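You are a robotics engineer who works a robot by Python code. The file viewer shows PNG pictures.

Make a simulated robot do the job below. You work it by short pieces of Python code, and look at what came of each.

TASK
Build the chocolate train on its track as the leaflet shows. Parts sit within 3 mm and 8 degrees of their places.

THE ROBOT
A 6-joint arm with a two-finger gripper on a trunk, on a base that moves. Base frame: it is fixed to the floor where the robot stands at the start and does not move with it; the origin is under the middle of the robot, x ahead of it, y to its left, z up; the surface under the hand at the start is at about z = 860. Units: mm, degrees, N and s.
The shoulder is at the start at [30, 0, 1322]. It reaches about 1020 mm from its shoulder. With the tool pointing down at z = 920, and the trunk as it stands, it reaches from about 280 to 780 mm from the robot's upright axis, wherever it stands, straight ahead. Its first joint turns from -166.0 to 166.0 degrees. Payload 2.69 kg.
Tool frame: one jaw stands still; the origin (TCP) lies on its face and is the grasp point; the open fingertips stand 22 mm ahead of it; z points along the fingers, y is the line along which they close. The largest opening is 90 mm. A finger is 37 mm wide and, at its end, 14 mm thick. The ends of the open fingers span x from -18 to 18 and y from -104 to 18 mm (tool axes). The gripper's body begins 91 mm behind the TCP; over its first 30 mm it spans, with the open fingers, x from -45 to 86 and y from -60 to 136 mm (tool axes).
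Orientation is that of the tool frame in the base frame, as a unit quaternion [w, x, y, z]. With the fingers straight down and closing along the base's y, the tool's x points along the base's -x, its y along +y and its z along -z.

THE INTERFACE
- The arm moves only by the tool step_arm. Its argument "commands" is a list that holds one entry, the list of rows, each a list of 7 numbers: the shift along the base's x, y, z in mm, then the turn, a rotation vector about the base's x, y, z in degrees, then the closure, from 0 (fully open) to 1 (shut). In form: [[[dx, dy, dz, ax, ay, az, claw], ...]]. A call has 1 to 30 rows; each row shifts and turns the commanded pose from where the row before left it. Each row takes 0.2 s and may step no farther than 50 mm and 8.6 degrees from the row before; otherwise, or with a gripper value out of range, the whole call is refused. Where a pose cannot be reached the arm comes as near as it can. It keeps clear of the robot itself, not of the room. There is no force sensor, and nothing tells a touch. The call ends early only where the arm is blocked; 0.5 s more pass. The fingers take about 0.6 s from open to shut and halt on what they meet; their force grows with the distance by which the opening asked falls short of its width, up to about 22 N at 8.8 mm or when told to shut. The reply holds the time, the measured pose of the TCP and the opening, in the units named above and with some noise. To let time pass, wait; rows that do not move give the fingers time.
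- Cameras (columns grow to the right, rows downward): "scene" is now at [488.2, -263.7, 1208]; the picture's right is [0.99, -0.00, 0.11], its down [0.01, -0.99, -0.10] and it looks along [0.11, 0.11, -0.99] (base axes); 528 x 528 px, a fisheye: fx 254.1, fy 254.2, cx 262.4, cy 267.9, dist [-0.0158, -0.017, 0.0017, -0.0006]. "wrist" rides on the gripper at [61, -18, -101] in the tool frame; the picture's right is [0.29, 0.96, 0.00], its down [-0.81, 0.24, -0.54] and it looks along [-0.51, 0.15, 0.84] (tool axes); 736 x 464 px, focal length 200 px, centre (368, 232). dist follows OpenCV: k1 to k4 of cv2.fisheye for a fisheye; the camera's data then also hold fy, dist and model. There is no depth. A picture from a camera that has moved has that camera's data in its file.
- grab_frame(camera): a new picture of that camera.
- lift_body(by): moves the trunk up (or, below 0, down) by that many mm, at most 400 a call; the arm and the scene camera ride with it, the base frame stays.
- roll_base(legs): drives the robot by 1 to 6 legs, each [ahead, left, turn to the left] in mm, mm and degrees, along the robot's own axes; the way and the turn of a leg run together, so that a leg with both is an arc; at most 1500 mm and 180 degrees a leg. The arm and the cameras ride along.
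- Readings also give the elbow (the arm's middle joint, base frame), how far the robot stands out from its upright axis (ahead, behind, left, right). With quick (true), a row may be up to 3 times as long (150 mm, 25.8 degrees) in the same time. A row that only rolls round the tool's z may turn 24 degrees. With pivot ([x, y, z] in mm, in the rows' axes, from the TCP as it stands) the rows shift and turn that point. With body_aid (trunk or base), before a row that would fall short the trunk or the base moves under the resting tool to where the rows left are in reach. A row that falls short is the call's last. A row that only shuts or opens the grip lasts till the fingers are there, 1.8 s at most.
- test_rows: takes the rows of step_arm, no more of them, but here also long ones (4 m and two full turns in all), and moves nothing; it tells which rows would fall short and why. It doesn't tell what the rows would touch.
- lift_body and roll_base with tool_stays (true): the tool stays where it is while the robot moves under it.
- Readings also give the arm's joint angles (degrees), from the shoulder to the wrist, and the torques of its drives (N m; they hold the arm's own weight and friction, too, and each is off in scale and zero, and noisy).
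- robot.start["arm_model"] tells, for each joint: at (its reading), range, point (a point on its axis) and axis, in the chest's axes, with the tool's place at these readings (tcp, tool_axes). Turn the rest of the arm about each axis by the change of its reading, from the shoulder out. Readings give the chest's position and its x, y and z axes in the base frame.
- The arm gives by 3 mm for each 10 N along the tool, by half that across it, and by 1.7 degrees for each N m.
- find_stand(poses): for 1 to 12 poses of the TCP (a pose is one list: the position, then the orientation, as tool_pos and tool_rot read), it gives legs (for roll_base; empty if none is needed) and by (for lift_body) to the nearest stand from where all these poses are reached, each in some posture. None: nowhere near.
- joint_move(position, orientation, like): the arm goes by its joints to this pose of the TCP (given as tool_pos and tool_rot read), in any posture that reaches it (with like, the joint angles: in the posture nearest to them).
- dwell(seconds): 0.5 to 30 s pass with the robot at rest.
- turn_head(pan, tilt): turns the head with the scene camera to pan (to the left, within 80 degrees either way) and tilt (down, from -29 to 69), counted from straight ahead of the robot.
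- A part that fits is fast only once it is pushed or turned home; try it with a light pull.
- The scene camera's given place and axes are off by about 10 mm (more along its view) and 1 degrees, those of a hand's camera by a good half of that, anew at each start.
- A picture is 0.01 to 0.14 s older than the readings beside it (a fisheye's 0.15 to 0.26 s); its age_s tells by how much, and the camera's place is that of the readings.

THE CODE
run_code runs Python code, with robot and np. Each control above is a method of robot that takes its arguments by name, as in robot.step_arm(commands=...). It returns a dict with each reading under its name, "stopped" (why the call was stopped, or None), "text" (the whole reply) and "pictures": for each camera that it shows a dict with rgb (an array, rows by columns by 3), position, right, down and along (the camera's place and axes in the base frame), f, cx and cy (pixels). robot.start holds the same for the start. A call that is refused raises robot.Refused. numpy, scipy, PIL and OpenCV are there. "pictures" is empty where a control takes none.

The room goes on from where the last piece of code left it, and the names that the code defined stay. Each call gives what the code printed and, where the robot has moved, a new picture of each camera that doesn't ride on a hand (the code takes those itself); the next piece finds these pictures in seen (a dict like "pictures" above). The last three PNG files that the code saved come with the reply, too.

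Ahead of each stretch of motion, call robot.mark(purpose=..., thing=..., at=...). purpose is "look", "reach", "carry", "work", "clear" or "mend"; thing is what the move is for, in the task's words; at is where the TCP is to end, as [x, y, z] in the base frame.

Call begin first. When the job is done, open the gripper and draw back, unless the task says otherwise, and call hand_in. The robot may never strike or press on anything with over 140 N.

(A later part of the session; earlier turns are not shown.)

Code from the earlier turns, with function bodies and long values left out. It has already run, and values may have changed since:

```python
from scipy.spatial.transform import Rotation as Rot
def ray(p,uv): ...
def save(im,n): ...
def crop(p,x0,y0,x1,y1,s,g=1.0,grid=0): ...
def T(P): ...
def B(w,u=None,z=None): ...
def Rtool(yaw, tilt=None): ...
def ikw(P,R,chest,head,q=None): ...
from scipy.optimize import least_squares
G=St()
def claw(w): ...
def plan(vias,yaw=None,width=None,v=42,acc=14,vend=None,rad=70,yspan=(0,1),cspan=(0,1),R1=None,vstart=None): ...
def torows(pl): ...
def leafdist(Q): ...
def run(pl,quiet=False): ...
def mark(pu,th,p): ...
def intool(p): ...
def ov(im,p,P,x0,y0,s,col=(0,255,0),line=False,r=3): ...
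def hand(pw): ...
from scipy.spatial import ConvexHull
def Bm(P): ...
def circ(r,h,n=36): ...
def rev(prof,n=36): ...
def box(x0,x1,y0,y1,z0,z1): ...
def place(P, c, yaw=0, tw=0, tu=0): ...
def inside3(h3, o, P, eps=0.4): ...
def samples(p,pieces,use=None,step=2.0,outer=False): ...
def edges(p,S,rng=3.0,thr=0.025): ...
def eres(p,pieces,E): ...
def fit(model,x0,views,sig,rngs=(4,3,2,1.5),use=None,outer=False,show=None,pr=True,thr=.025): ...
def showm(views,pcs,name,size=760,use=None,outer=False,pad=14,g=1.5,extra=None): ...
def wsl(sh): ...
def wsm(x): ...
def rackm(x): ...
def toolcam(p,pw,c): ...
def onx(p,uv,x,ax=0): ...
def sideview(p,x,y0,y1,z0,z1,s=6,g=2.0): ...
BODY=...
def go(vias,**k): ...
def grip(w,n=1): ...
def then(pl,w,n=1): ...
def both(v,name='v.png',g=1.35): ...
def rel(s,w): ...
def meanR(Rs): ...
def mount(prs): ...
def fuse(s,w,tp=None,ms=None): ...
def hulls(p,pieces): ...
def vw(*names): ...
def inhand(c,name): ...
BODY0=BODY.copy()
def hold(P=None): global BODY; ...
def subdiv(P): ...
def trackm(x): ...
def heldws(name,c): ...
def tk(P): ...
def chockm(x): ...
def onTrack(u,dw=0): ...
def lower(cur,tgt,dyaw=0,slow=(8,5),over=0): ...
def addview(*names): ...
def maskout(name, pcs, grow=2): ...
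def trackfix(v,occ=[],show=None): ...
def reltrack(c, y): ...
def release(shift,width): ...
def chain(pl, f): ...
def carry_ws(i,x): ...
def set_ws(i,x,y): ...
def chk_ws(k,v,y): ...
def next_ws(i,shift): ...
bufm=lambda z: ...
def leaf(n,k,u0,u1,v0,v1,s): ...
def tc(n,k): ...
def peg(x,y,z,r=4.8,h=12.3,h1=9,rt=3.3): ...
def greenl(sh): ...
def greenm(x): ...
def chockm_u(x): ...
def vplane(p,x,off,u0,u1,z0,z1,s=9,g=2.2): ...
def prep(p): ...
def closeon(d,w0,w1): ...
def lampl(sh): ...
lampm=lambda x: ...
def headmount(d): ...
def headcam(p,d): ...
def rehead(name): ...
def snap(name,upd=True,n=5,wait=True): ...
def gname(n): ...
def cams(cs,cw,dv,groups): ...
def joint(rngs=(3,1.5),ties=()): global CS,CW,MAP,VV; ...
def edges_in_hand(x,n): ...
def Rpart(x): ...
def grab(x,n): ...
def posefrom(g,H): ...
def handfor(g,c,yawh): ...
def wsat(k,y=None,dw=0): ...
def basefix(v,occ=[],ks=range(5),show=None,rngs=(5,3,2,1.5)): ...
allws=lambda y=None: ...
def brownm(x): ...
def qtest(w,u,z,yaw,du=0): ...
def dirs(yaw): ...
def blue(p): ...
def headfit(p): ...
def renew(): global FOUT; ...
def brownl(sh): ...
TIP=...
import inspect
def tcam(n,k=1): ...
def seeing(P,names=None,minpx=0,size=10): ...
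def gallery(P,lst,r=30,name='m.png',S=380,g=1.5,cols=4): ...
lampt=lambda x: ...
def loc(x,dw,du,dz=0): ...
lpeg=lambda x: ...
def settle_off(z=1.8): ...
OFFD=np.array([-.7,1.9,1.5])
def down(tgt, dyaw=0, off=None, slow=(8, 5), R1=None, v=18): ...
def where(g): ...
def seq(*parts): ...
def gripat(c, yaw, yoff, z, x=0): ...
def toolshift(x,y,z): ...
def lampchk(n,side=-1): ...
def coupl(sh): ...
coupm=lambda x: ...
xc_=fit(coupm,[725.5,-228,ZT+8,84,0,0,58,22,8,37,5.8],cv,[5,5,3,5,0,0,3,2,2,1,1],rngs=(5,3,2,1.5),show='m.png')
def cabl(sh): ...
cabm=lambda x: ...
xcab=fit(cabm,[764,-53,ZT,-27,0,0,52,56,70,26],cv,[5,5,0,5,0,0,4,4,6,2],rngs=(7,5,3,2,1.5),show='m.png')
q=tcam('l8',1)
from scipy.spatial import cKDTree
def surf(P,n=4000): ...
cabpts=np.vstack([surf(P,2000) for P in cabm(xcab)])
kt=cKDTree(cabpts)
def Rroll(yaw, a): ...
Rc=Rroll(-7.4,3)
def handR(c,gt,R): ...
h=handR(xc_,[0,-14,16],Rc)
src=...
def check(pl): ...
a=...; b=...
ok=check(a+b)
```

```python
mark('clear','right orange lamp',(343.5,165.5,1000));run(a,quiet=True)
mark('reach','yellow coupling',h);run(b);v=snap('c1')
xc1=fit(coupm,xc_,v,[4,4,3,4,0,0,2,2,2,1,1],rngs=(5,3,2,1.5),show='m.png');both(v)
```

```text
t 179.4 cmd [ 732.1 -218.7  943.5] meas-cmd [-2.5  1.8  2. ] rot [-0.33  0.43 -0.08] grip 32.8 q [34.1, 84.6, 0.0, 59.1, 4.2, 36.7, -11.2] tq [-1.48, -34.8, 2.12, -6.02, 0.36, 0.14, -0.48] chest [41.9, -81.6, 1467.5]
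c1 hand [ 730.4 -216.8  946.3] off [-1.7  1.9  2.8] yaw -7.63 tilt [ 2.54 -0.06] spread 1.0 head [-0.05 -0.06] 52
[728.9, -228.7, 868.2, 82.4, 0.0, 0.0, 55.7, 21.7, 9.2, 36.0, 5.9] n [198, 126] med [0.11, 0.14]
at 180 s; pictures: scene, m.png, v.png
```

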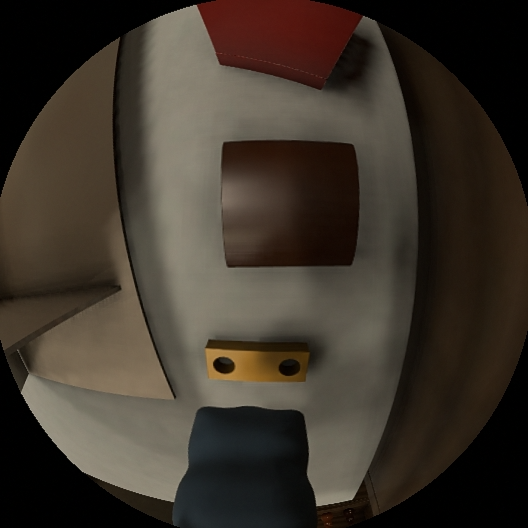

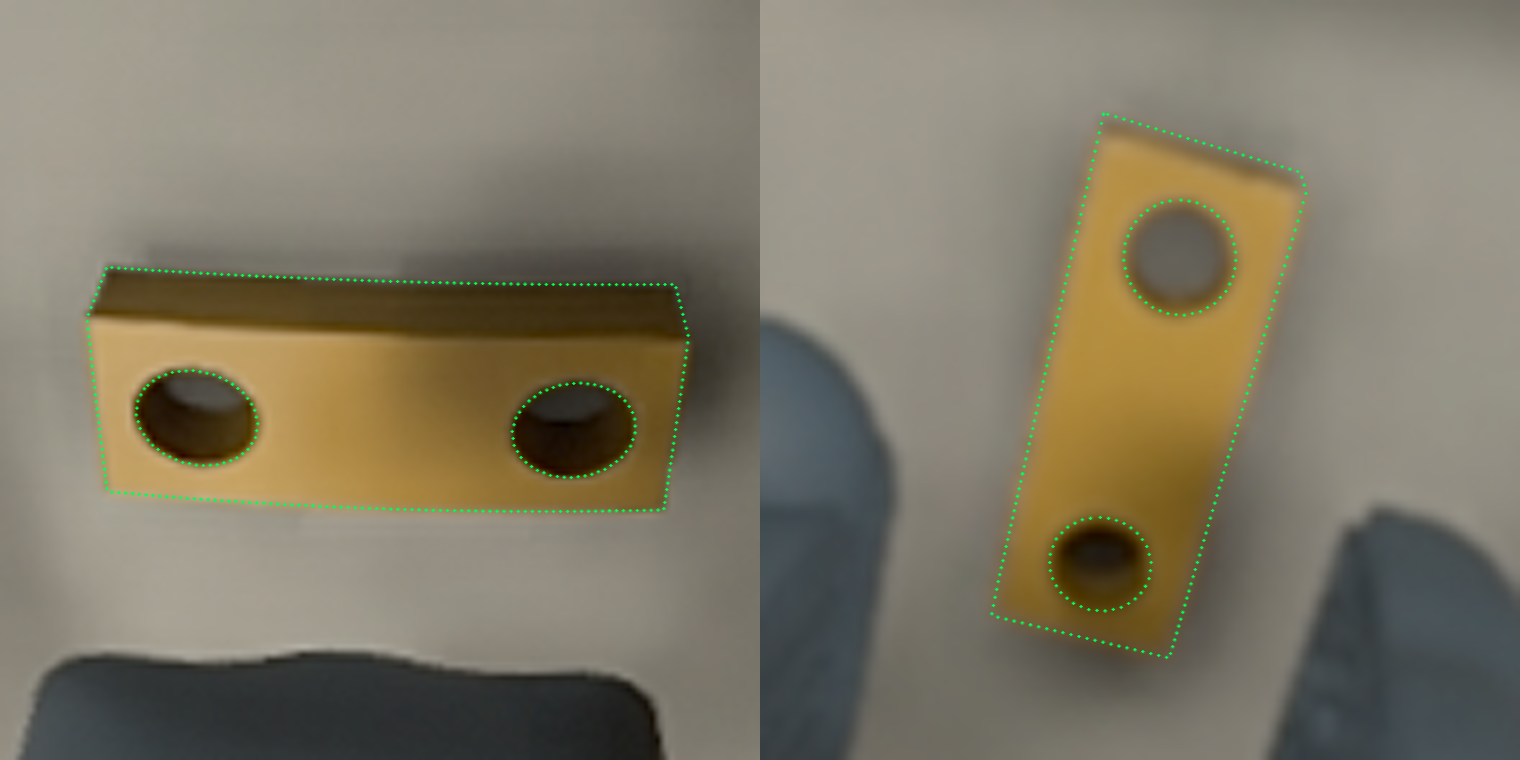

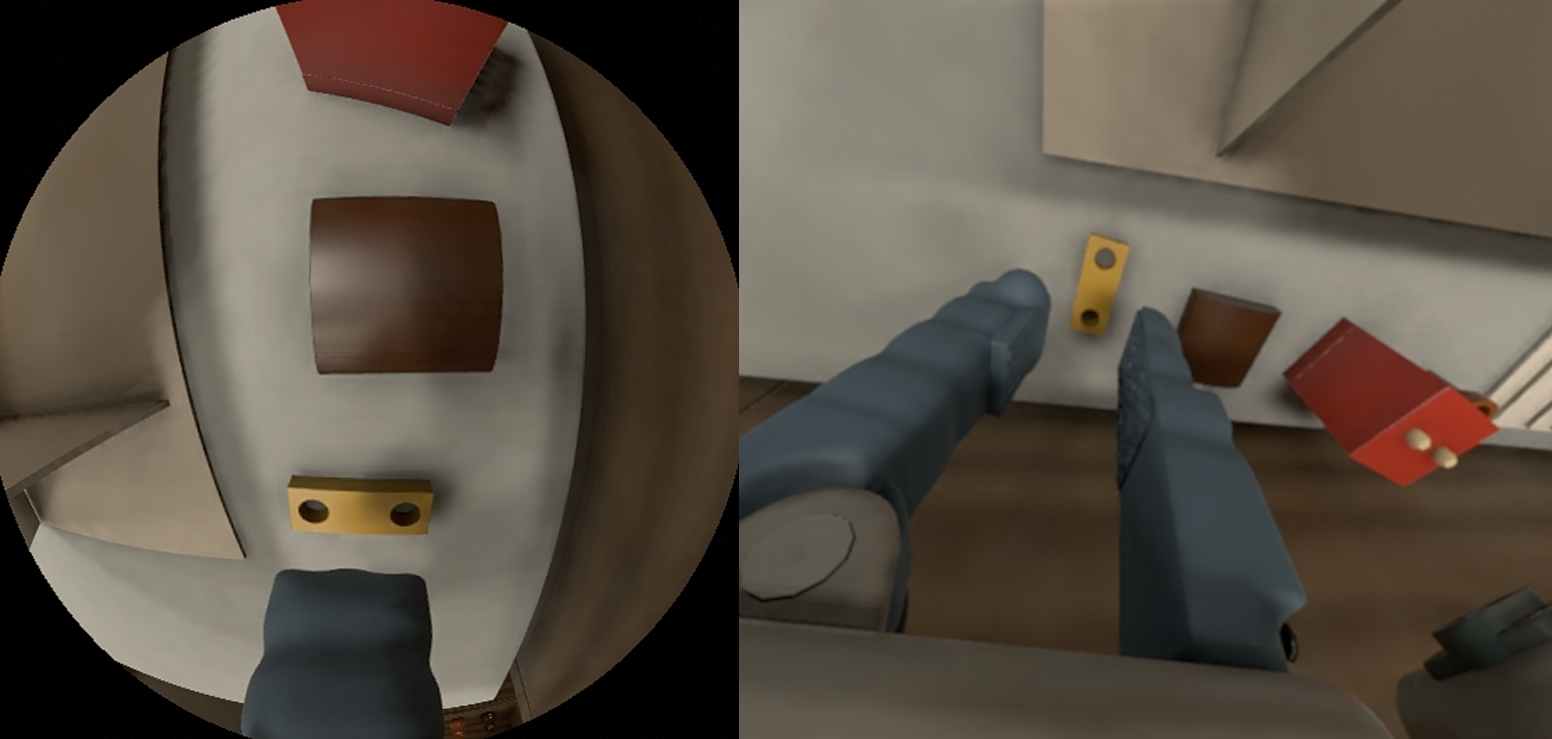

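```python
CSH=xc1[6:].copy()
h=handR(xc1,[0,-14.6,17.8],G.H[1]);print(h,kt.query(BODY0@G.H[1].T+B(*h))[0].min())
pl=down(h,off=[-1.2,1.9,2.5],R1=G.R,slow=(10,5))
if check(pl):
    run(pl);v=snap('c2')
    xc2_=fit(coupm,xc1,v,[3,3,2,2,0,0,0,0,0,0,0],rngs=(4,3,2,1.5),show='m.png');print(inhand(xc2_,'c2').round(1));both(v)
```

```text
[ 730.81931508 -214.99774939  886.59199495] 13.436360371144614
rows 7 hand-leaflet 34 arm axis-leaflet 83 ikerr 0.0 max|q4| 5 q end [ 34.  96.  46.   5.  39. -12.] | every row is in reach
t 181.7 cmd [ 732.  -216.9  884.1] meas-cmd [-0.4  2.5 -0.2] rot [-0.33  0.43 -0.08] grip 32.8 q [33.8, 94.0, 0.0, 48.5, 4.1, 38.0, -10.8] tq [-1.19, -35.35, 2.26, -6.19, 0.39, 0.2, -0.48] chest [41.9, -81.6, 1467.5]
c2 hand [ 731.7 -214.8  884.9] off [-0.3  2.1  0.8] yaw -7.61 tilt [ 2.55 -0.08] spread 0.8 head [0. 0.] 46
[730.0, -228.8, 867.8, 82.3, 0.0, 0.0, 55.7, 21.7, 9.2, 36.0, 5.9] n [44, 164] med [0.2, 0.14]
[ -0.3 -14.8  16.5]
at 182 s; pictures: scene, m.png, v.png
```

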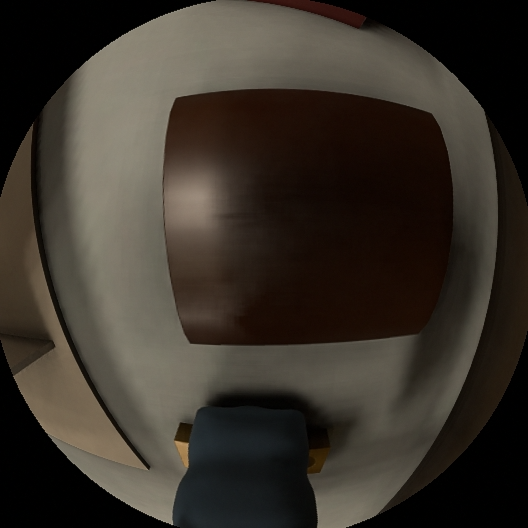

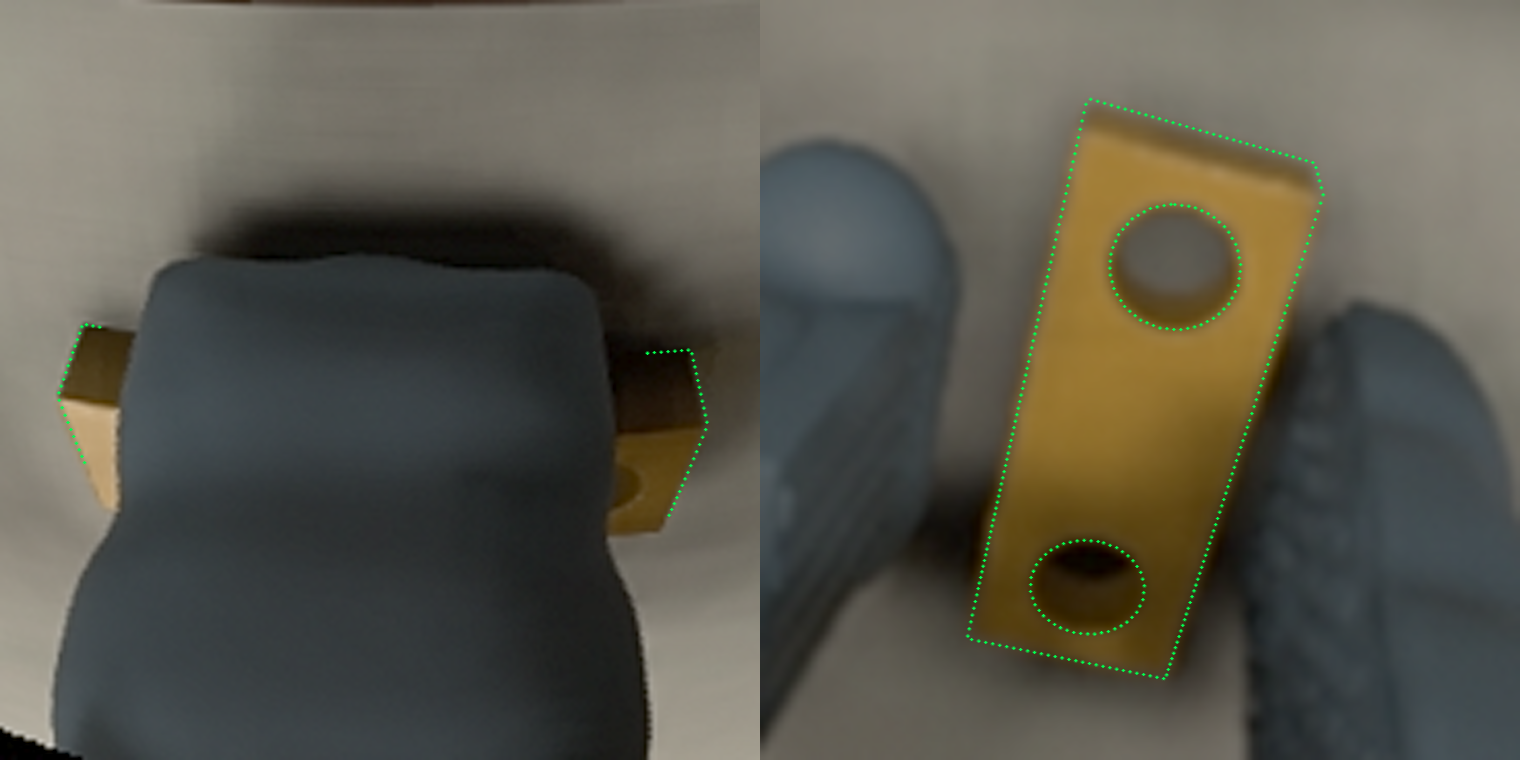

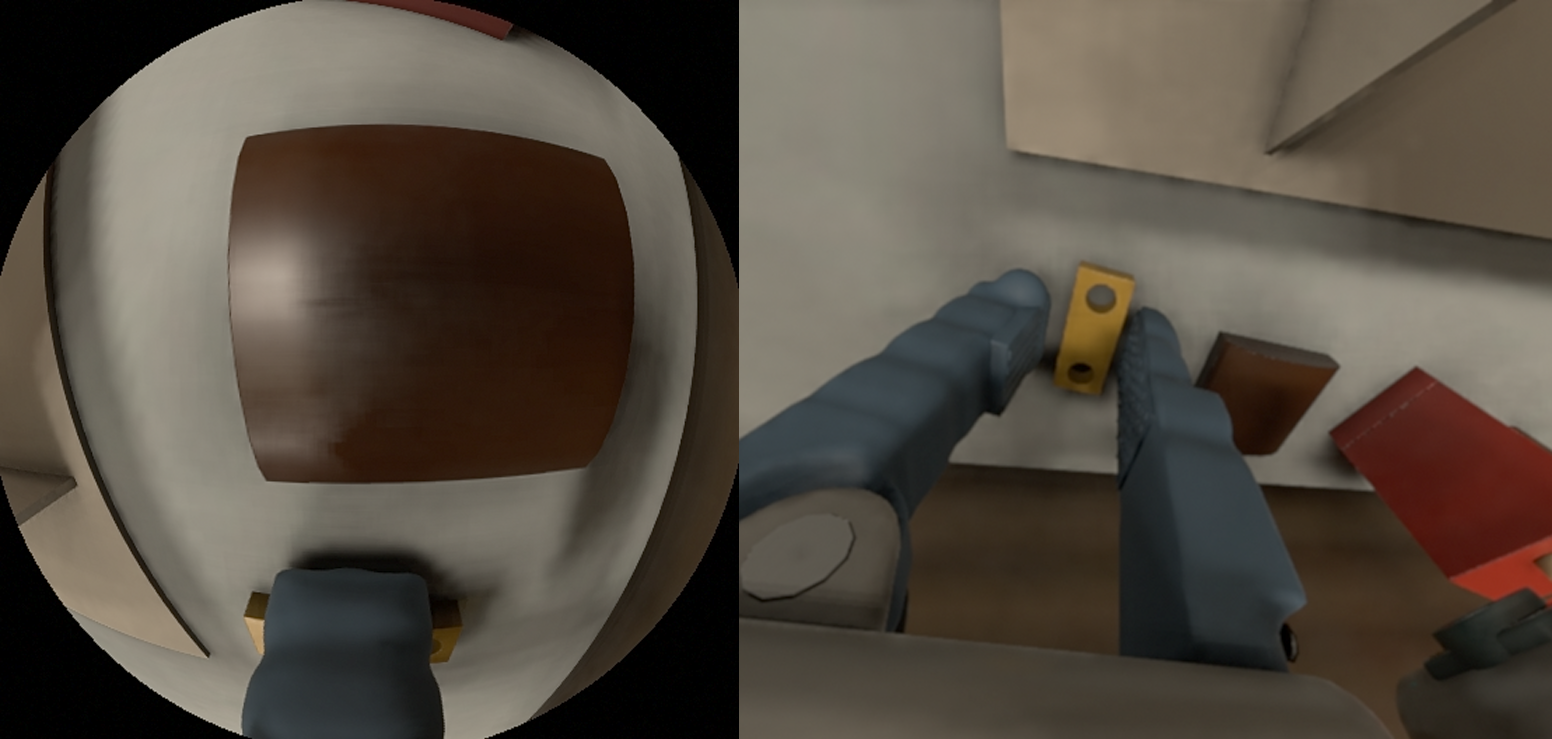

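```python
d=toolshift(-.3,-3.7,0);d[2]=-0.9
closeon(d,28,17.5)
v=snap('c3')
xc3=fit(coupm,xc2_,v,[3,3,2,2,3,3,0,0,0,0,0],rngs=(4,3,2,1.5),show='m.png');print(inhand(xc3,'c3').round(1));both(v)
```

```text
t 183.3 cmd [ 731.8 -220.6  883.2] meas-cmd [-1.1  1.8  2. ] rot [-0.29  0.08 -0.09] grip 18.3 q [34.2, 93.8, 0.0, 48.9, 4.3, 37.5, -11.4] tq [-2.52, -33.21, 2.32, -5.79, 0.33, 0.35, -0.45] chest [41.6, -81.5, 1467.5]
c3 hand [ 731.2 -218.4  886. ] off [-0.7  2.2  2.8] yaw -7.60 tilt [ 2.51 -0.4 ] spread 0.7 head [ 0.02 -0.02] 48
[730.0, -228.3, 868.2, 82.0, 0.4, 0.5, 55.7, 21.7, 9.2, 36.0, 5.9] n [54, 109] med [0.07, 0.15]
[ -0.1 -10.8  17.3]
at 184 s; pictures: scene, m.png, v.png
```

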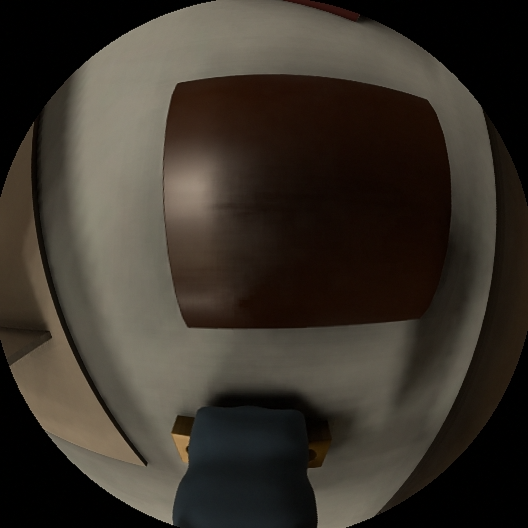

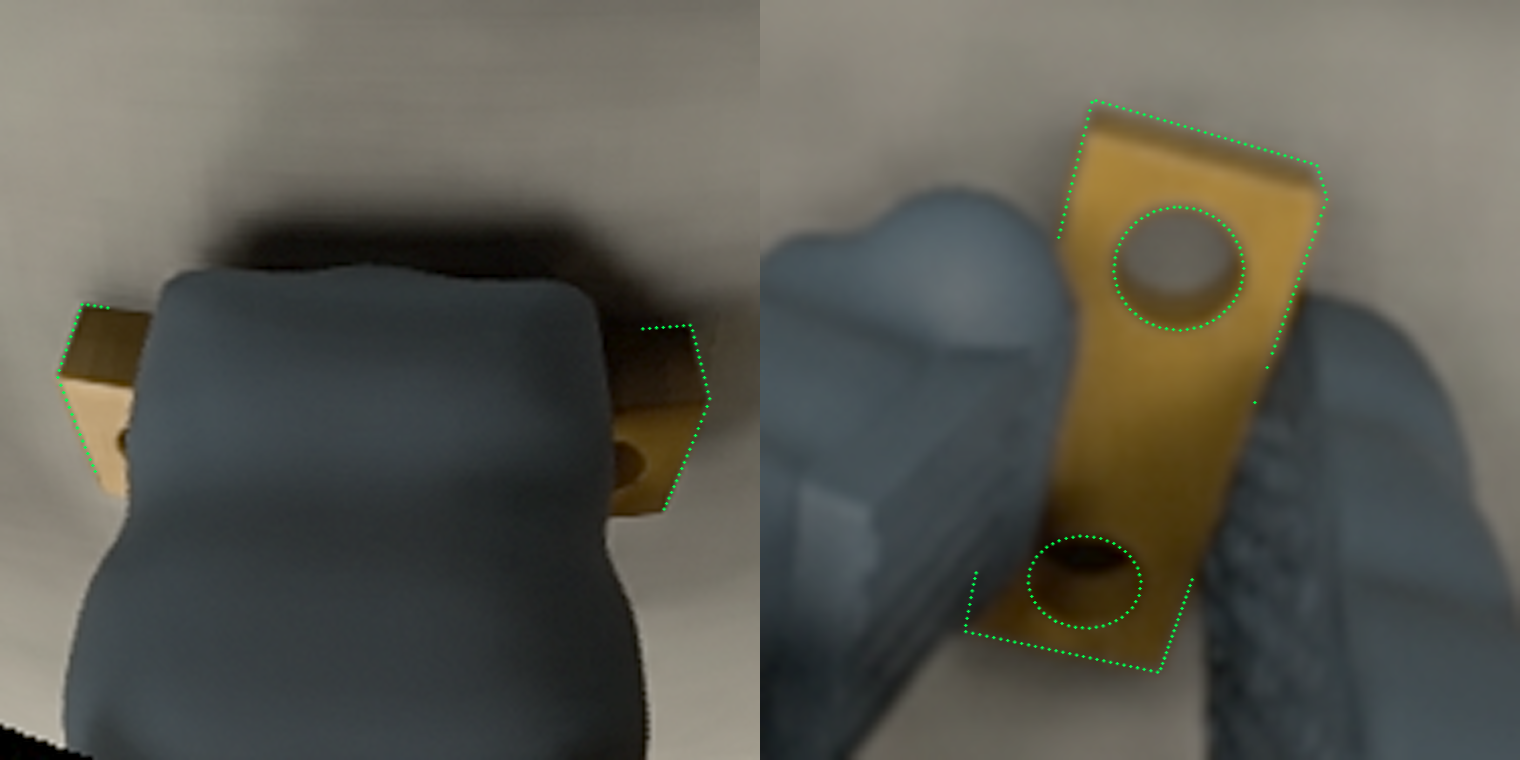

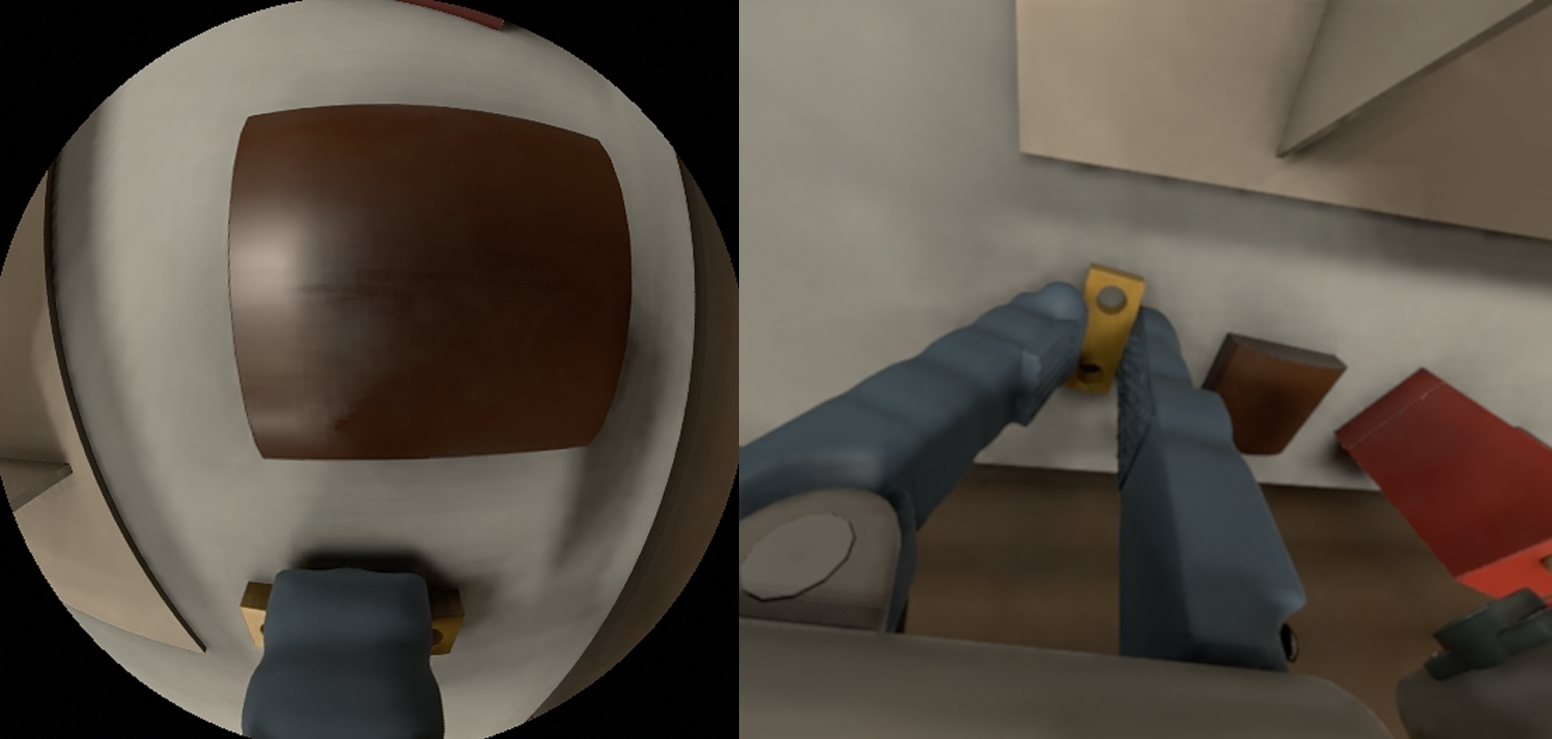

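```python
mark('carry','yellow coupling',(365,-38,957))
run([(G.P,G.R,claw(14.2)),(G.P+B(0,0,3),G.R,claw(14.2)),(G.P+B(0,0,9),G.R,claw(14.2))])
v=snap('c4')
xc4=fit(coupm,np.r_[posefrom(grab(xc3,'c3'),G.H),CSH],v,[3,3,2,2,4,4,0,0,0,0,0],rngs=(4,3,2,1.5),show='m.png');print(inhand(xc4,'c4').round(1))
```

```text
t 185.0 cmd [ 731.8 -220.6  892.2] meas-cmd [-1.4  1.1  1.9] rot [-0.31  0.2  -0.08] grip 13.5 q [34.3, 92.3, 0.0, 50.9, 4.3, 37.1, -11.4] tq [-1.88, -34.1, 2.43, -6.59, 0.29, 0.29, -0.43] chest [41.8, -81.6, 1467.5]
c4 hand [ 730.7 -219.3  894.3] off [-1.1  1.3  2.1] yaw -7.54 tilt [ 2.56 -0.27] spread 0.9 head [0. 0.] 48
[728.8, -229.9, 876.3, 82.4, 4.9, -0.4, 55.7, 21.7, 9.2, 36.0, 5.9] n [15, 83] med [0.09, 0.32]
[  0.5 -11.6  17.5]
at 186 s; pictures: scene, m.png
```

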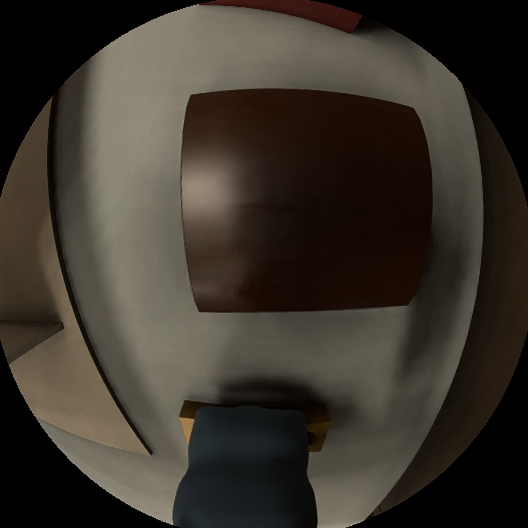

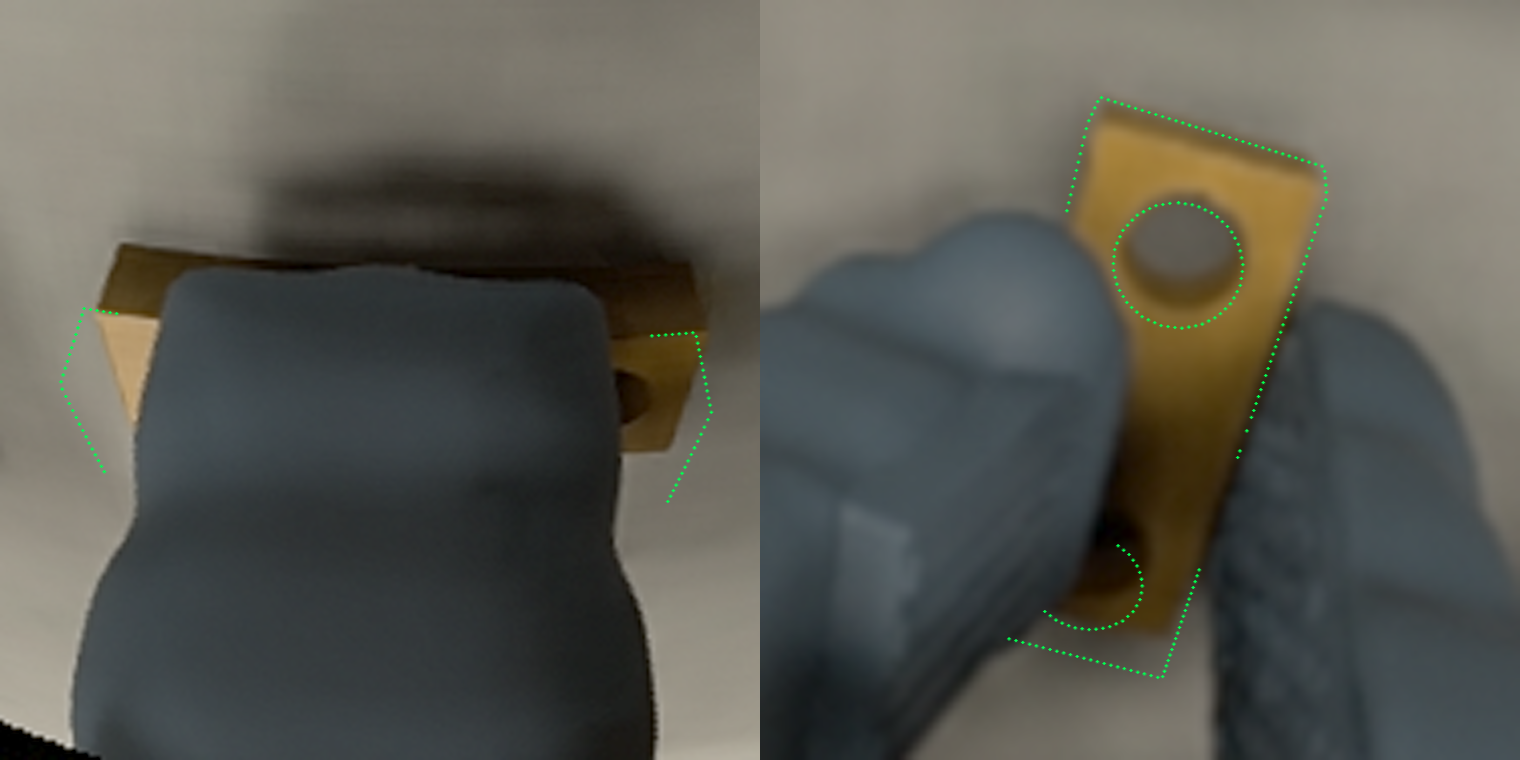

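```python
xc4=fit(coupm,xc3,v,[3,3,2,2,2,2,0,0,0,0,0],rngs=(4,3,2,1.5),show='m.png');print(inhand(xc4,'c4').round(1))
def sph(r,n=200):
    i=np.arange(n)+.5;ph=np.arccos(1-2*i/n);th=np.pi*(1+5**.5)*i;return r*np.c_[np.cos(th)*np.sin(ph),np.sin(th)*np.sin(ph),np.cos(ph)]
ims=[]
for n in ['c4','c2','k10']:
    q=tcam(n);c={'c4':(350,190),'c2':(320,180),'k10':(255,168)}[n]
    ims.append(crop(q,c[0]-40,c[1]-30,c[0]+30,c[1]+50,8,2.0,grid=10))
save(np.hstack(ims),'m2.png')
```

```text
[730.4, -228.7, 868.1, 82.4, 0.2, 0.7, 55.7, 21.7, 9.2, 36.0, 5.9] n [48, 109] med [0.15, 0.17]
[ -0.9 -10.6  25.7]
at 186 s; pictures: m.png, m2.png
```

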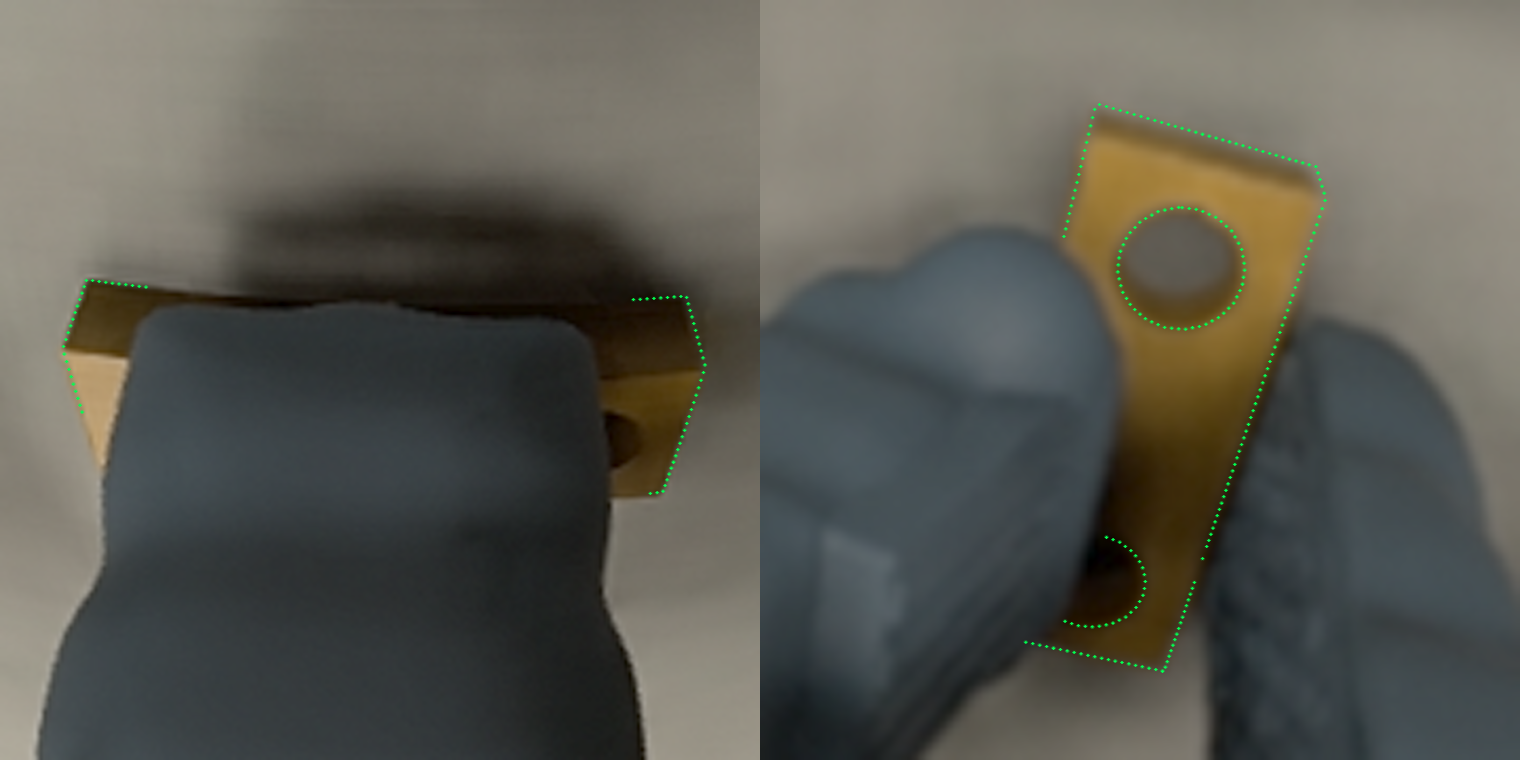

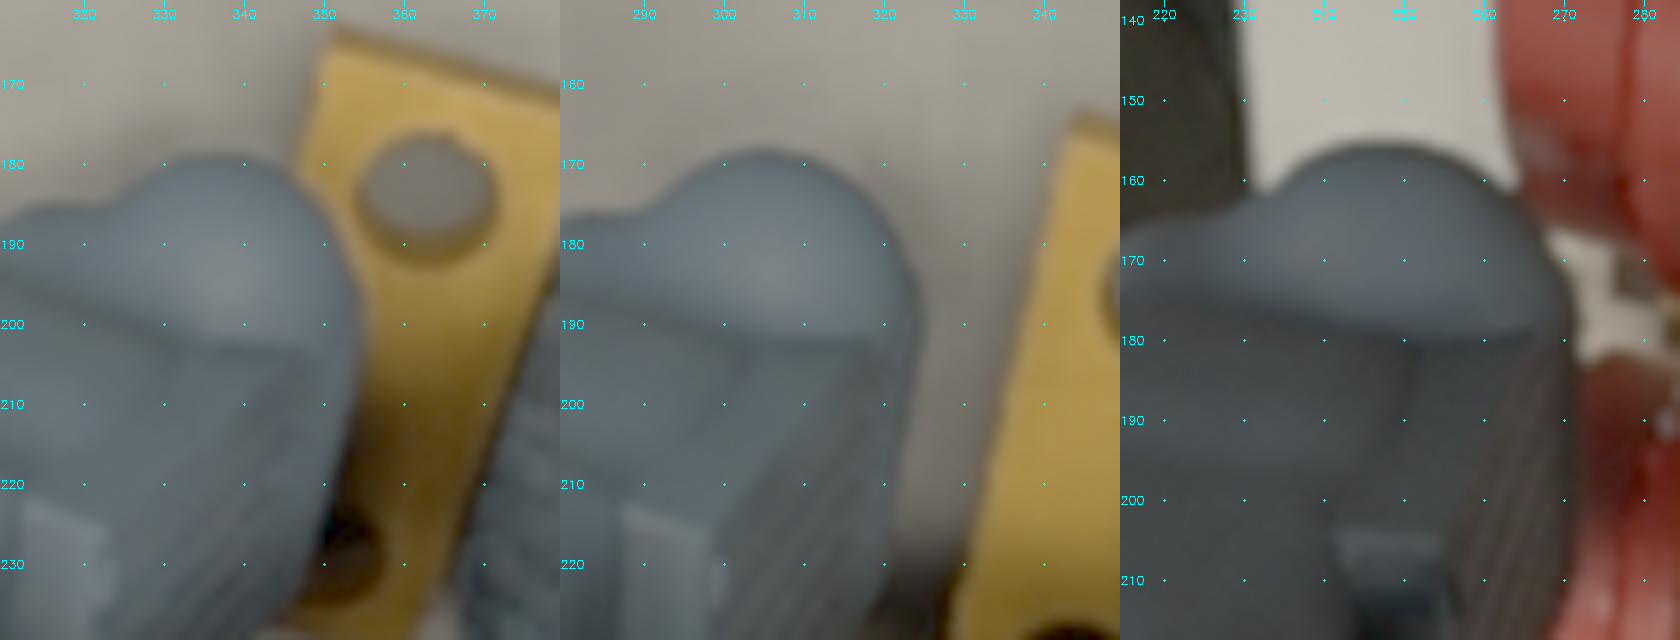

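```python
LOB={'c4':[(324,184.5),(329,180.8),(337,178.6),(344,180.5),(349,185),(352.5,191),(354.8,198)],
'c2':[(292,175),(297,170.5),(305,168.2),(313,170.5),(319.5,176),(323.3,183),(324.7,190)],
'k10':[(234,161),(240,157),(248,155.4),(256,157),(263,161.5),(268,168),(271,175)]}
for n,uv in LOB.items():
    q=tcam(n);d=ray(q,np.array(uv,float));d/=np.linalg.norm(d,axis=1)[:,None]
    for xe in (17.5,18.5,20):
        def f(x):
            c=np.array([xe-x[2],x[0],x[1]])-q['position'];return np.linalg.norm(np.cross(d,c),axis=1)-x[2]
        s=least_squares(f,[-20 if n=='c4' else -42 if n=='c2' else -72,8,10]);print(n,xe,'yc,zc,r',s.x.round(1),'inner',(s.x[0]+s.x[2]).round(1),'tip',(s.x[1]+s.x[2]).round(1),'res',np.abs(s.fun).max().round(2))
q=tcam('c4');print([onx(q,[(382,192.7)],x)[0].round(1).tolist() for x in (14,16,18.5)])
```

```text
c4 17.5 yc,zc,r [-25.2  19.7  11.2] inner -14.0 tip 30.9 res 0.41
c4 18.5 yc,zc,r [-25.1  17.   11. ] inner -14.1 tip 28.0 res 0.4
c4 20 yc,zc,r [-24.9  12.9  10.6] inner -14.4 tip 23.5 res 0.39
c2 17.5 yc,zc,r [-45.4  22.5  11.2] inner -34.2 tip 33.7 res 0.34
c2 18.5 yc,zc,r [-44.9  19.7  10.9] inner -33.9 tip 30.7 res 0.33
c2 20 yc,zc,r [-44.   15.5  10.6] inner -33.5 tip 26.1 res 0.32
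k10 17.5 yc,zc,r [-77.2  17.9  10.5] inner -66.7 tip 28.4 res 0.26
k10 18.5 yc,zc,r [-76.   15.2  10.3] inner -65.7 tip 25.5 res 0.25
k10 20 yc,zc,r [-74.   11.2   9.9] inner -64.1 tip 21.1 res 0.24
[[14.0, 3.5, 28.6], [16.0, 2.5, 23.2], [18.5, 1.3, 16.4]]
at 186 s; pictures: none, as the robot has not moved
```

```python
def caps(op): return np.array([0,-(op+.3)-10.2,np.interp(op,[0,13.5,22,33,45,57,63,75,90],[7,9.4,10.5,11.4,10.8,8.8,7.7,4.5,-1])])
def lows(R,op):
    # heights (relative to the TCP) of the fixed tip and of the moving tip
    f=min((R@np.array([0,yy,TIP]))[2] for yy in(1,7));m=(R@caps(op))[2]-10.2;return f,m
zt=xc4[2]-CSH[2];Rc=Rroll(-7.4,7.9);Ra=Rroll(-7.6,7.5)
print(zt,lows(Ra,27),lows(Ra,21))
def posefor(edge,R,gap,ztcp):
    # hand position with the point 'edge' at tool x=0, y=-gap, TCP at height ztcp
    E=B(*edge);zt_=(E[2]-ztcp+gap*R[2,1])/R[2,2];return T(E-R@np.array([0,-gap,zt_]))
edge=loc(xc4,CSH[1]/2,0);print(edge)
h=posefor(edge,Ra,3.2,zt+.6-min(lows(Ra,27)));print(h,qtest(*h,-7.6),kt.query(BODY0@Ra.T+B(*h))[0].min())
o=np.array([-.7,1.9,1.6]);e=B(*(h-o));Rm=Rroll(-7.4,5.5)
pl=[(G.P+B(0,.8,0),G.R,claw(21)),(e+B(0,0,7.5),Rm,claw(27)),(e+B(0,0,5),Rc,claw(27)),(e+B(0,0,2),Rc,claw(27)),(e,Rc,claw(27))]
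print(T(G.P),[T(p).round(1) for p,_,_ in pl])
if check(pl):
    mark('mend','yellow coupling',h);run(pl);v=snap('c5')
    xc5=fit(coupm,xc4,v,[3,3,2,2,0,0,0,0,0,0,0],rngs=(4,3,2,1.5),show='m.png');print(inhand(xc5,'c5').round(1))
    print('tips above table',np.array(lows(G.H[1],27))+G.H[0][2]-(xc5[2]-CSH[2]),'edge',inhand(loc(xc5,CSH[1]/2,0),'c5').round(1))
```

```text
858.9375292259527 (np.float64(-24.375248561588247), np.float64(-25.91049433232987)) (np.float64(-24.375248561588247), np.float64(-24.59344147023767))
[ 731.8205825  -217.98344028  868.14223996]
[ 731.9461286  -217.042516    885.44802356] (array([33., 95., 47.,  0., 38., -7.]), np.float64(0.0), 85) 25.586331707970835
[ 731.82694122 -220.60123051  892.19199495] [array([ 731.8, -219.8,  892.2]), array([ 732.6, -218.9,  891.3]), array([ 732.6, -218.9,  888.8]), array([ 732.6, -218.9,  885.8]), array([ 732.6, -218.9,  883.8])]
rows 5 hand-leaflet 52 arm axis-leaflet 78 ikerr 0.0 max|q4| 12 q end [ 36.  97.  43.  12.  42. -19.] | every row is in reach
t 187.2 cmd [ 732.6 -218.9  883.8] meas-cmd [-0.5  1.6  1.5] rot [-0.19  0.65 -0.1 ] grip 26.6 q [35.9, 95.0, 0.0, 46.2, 11.6, 40.9, -18.6] tq [-1.94, -35.27, 2.14, -6.31, 0.38, 0.16, -0.42] chest [41.8, -81.8, 1467.5]
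c5 hand [ 731.8 -217.   885.9] off [-0.9  1.9  2. ] yaw -7.62 tilt [ 7.72 -0.57] spread 1.0 head [ 0.05 -0.02] 48
[729.9, -227.6, 868.1, 82.7, 0.2, 0.7, 55.7, 21.7, 9.2, 36.0, 5.9] n [48, 166] med [0.17, 0.22]
[  0.3 -13.   16.1]
tips above table [2.57751044 0.88046507] edge [ 0.4 -2.2 17.6]
at 188 s; pictures: scene, m.png
```

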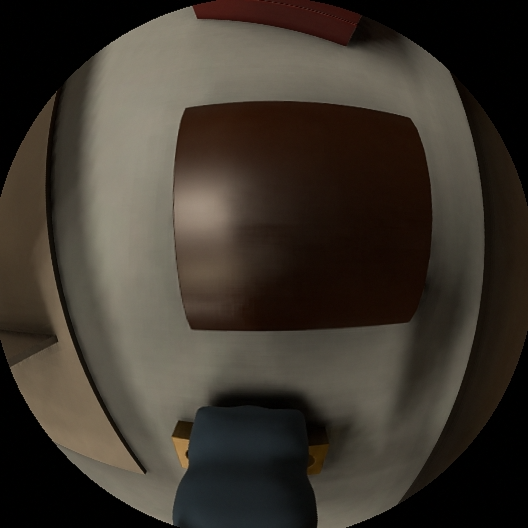

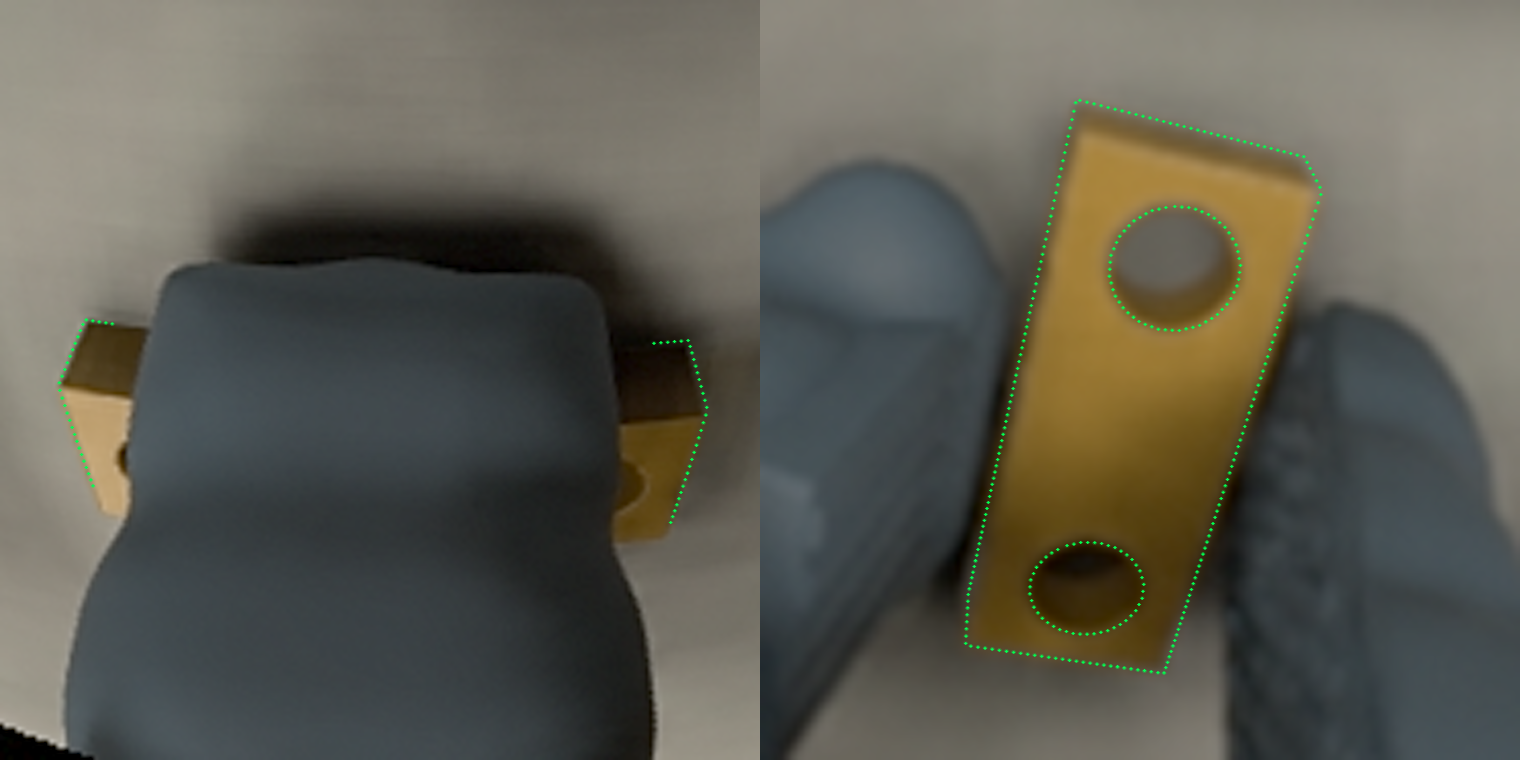

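```python
d=toolshift(0,-1.9,0);d[2]=-3.2
p1=G.P+d
run([(G.P+.6*d,G.R,G.c),(p1,G.R,G.c),(p1,G.R,claw(16))])
v=snap('c6')
xc6=fit(coupm,xc5,v,[3,3,2,2,3,3,0,0,0,0,0],rngs=(4,3,2,1.5),show='m.png');print(inhand(xc6,'c6').round(1))
print('tips above table',np.array(lows(G.H[1],21))+G.H[0][2]-(xc6[2]-CSH[2]),'edge',inhand(loc(xc6,CSH[1]/2,0),'c6').round(1),inhand(loc(xc6,-CSH[1]/2,0),'c6').round(1))
```

```text
t 188.8 cmd [ 732.4 -220.8  880.6] meas-cmd [-1.2  1.4  1.3] rot [-0.13  0.08 -0.14] grip 21.0 q [36.1, 95.3, 0.0, 46.2, 11.8, 40.3, -19.1] tq [-1.97, -34.45, 2.05, -6.7, 0.32, 0.38, -0.37] chest [41.8, -81.8, 1467.5]
c6 hand [ 731.  -219.6  882.7] off [-1.4  1.2  2.1] yaw -7.52 tilt [ 7.69 -0.99] spread 0.7 head [ 0.05 -0.02] 48
[730.2, -228.2, 868.5, 83.0, 0.5, 0.4, 55.7, 21.7, 9.2, 36.0, 5.9] n [53, 114] med [0.13, 0.24]
[ -0.4 -10.4  12.9]
tips above table [-0.96738358 -1.33881484] edge [-0.2  0.3 14.4] [ -0.5 -21.2  11.4]
at 189 s; pictures: scene, m.png
```

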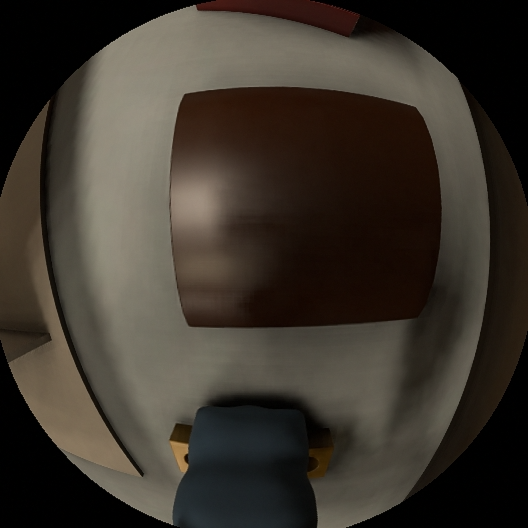

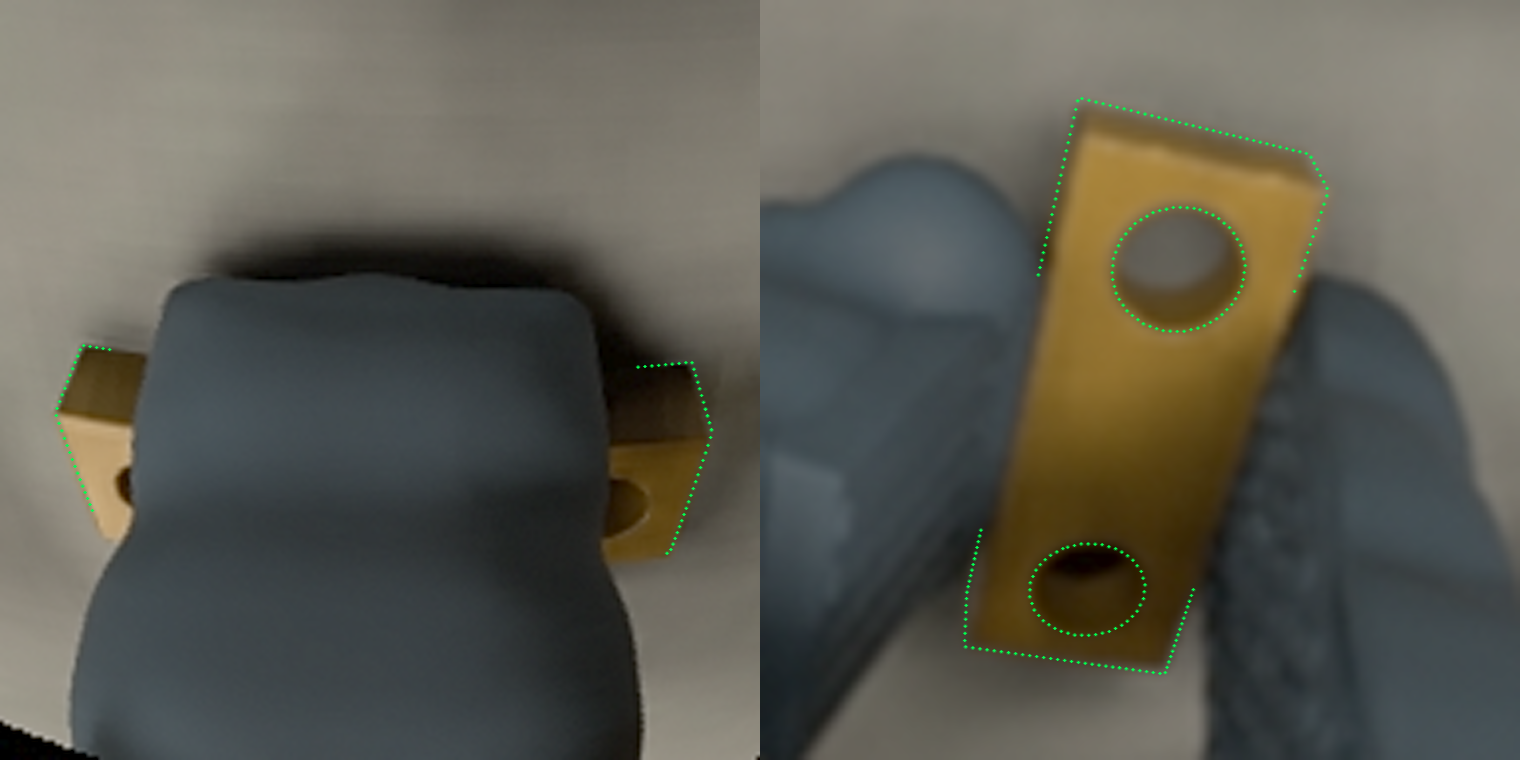

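```python
mark('carry','yellow coupling',(365,-38,957))
gc=grab(xc6,'c6')
run([(G.P+B(0,0,4),G.R,G.c),(G.P+B(1,0,14),G.R,G.c),(G.P+B(2,0,28),G.R,G.c)])
v=snap('c7')
xc7=fit(coupm,np.r_[posefrom(gc,G.H),CSH],v,[3,3,2,2,4,4,0,0,0,0,0],rngs=(4,3,2,1.5),show='m.png');print(inhand(xc7,'c7').round(1))
```

```text
t 190.4 cmd [ 734.4 -220.8  908.6] meas-cmd [-1.2  0.6  3. ] rot [-0.16  0.42 -0.11] grip 21.0 q [36.0, 91.1, 0.0, 50.6, 11.7, 40.4, -18.8] tq [-1.83, -35.23, 2.15, -6.54, 0.37, 0.35, -0.4] chest [41.7, -81.7, 1467.5]
c7 hand [ 733.4 -219.7  911.3] off [-0.9  1.2  2.7] yaw -7.62 tilt [ 7.73 -0.61] spread 1.1 head [ 0.01 -0.05] 51
[732.6, -228.3, 897.0, 82.6, -0.5, 1.0, 55.7, 21.7, 9.2, 36.0, 5.9] n [59, 124] med [0.15, 0.23]
[ -0.4 -10.5  13. ]
at 191 s; pictures: scene, m.png
```

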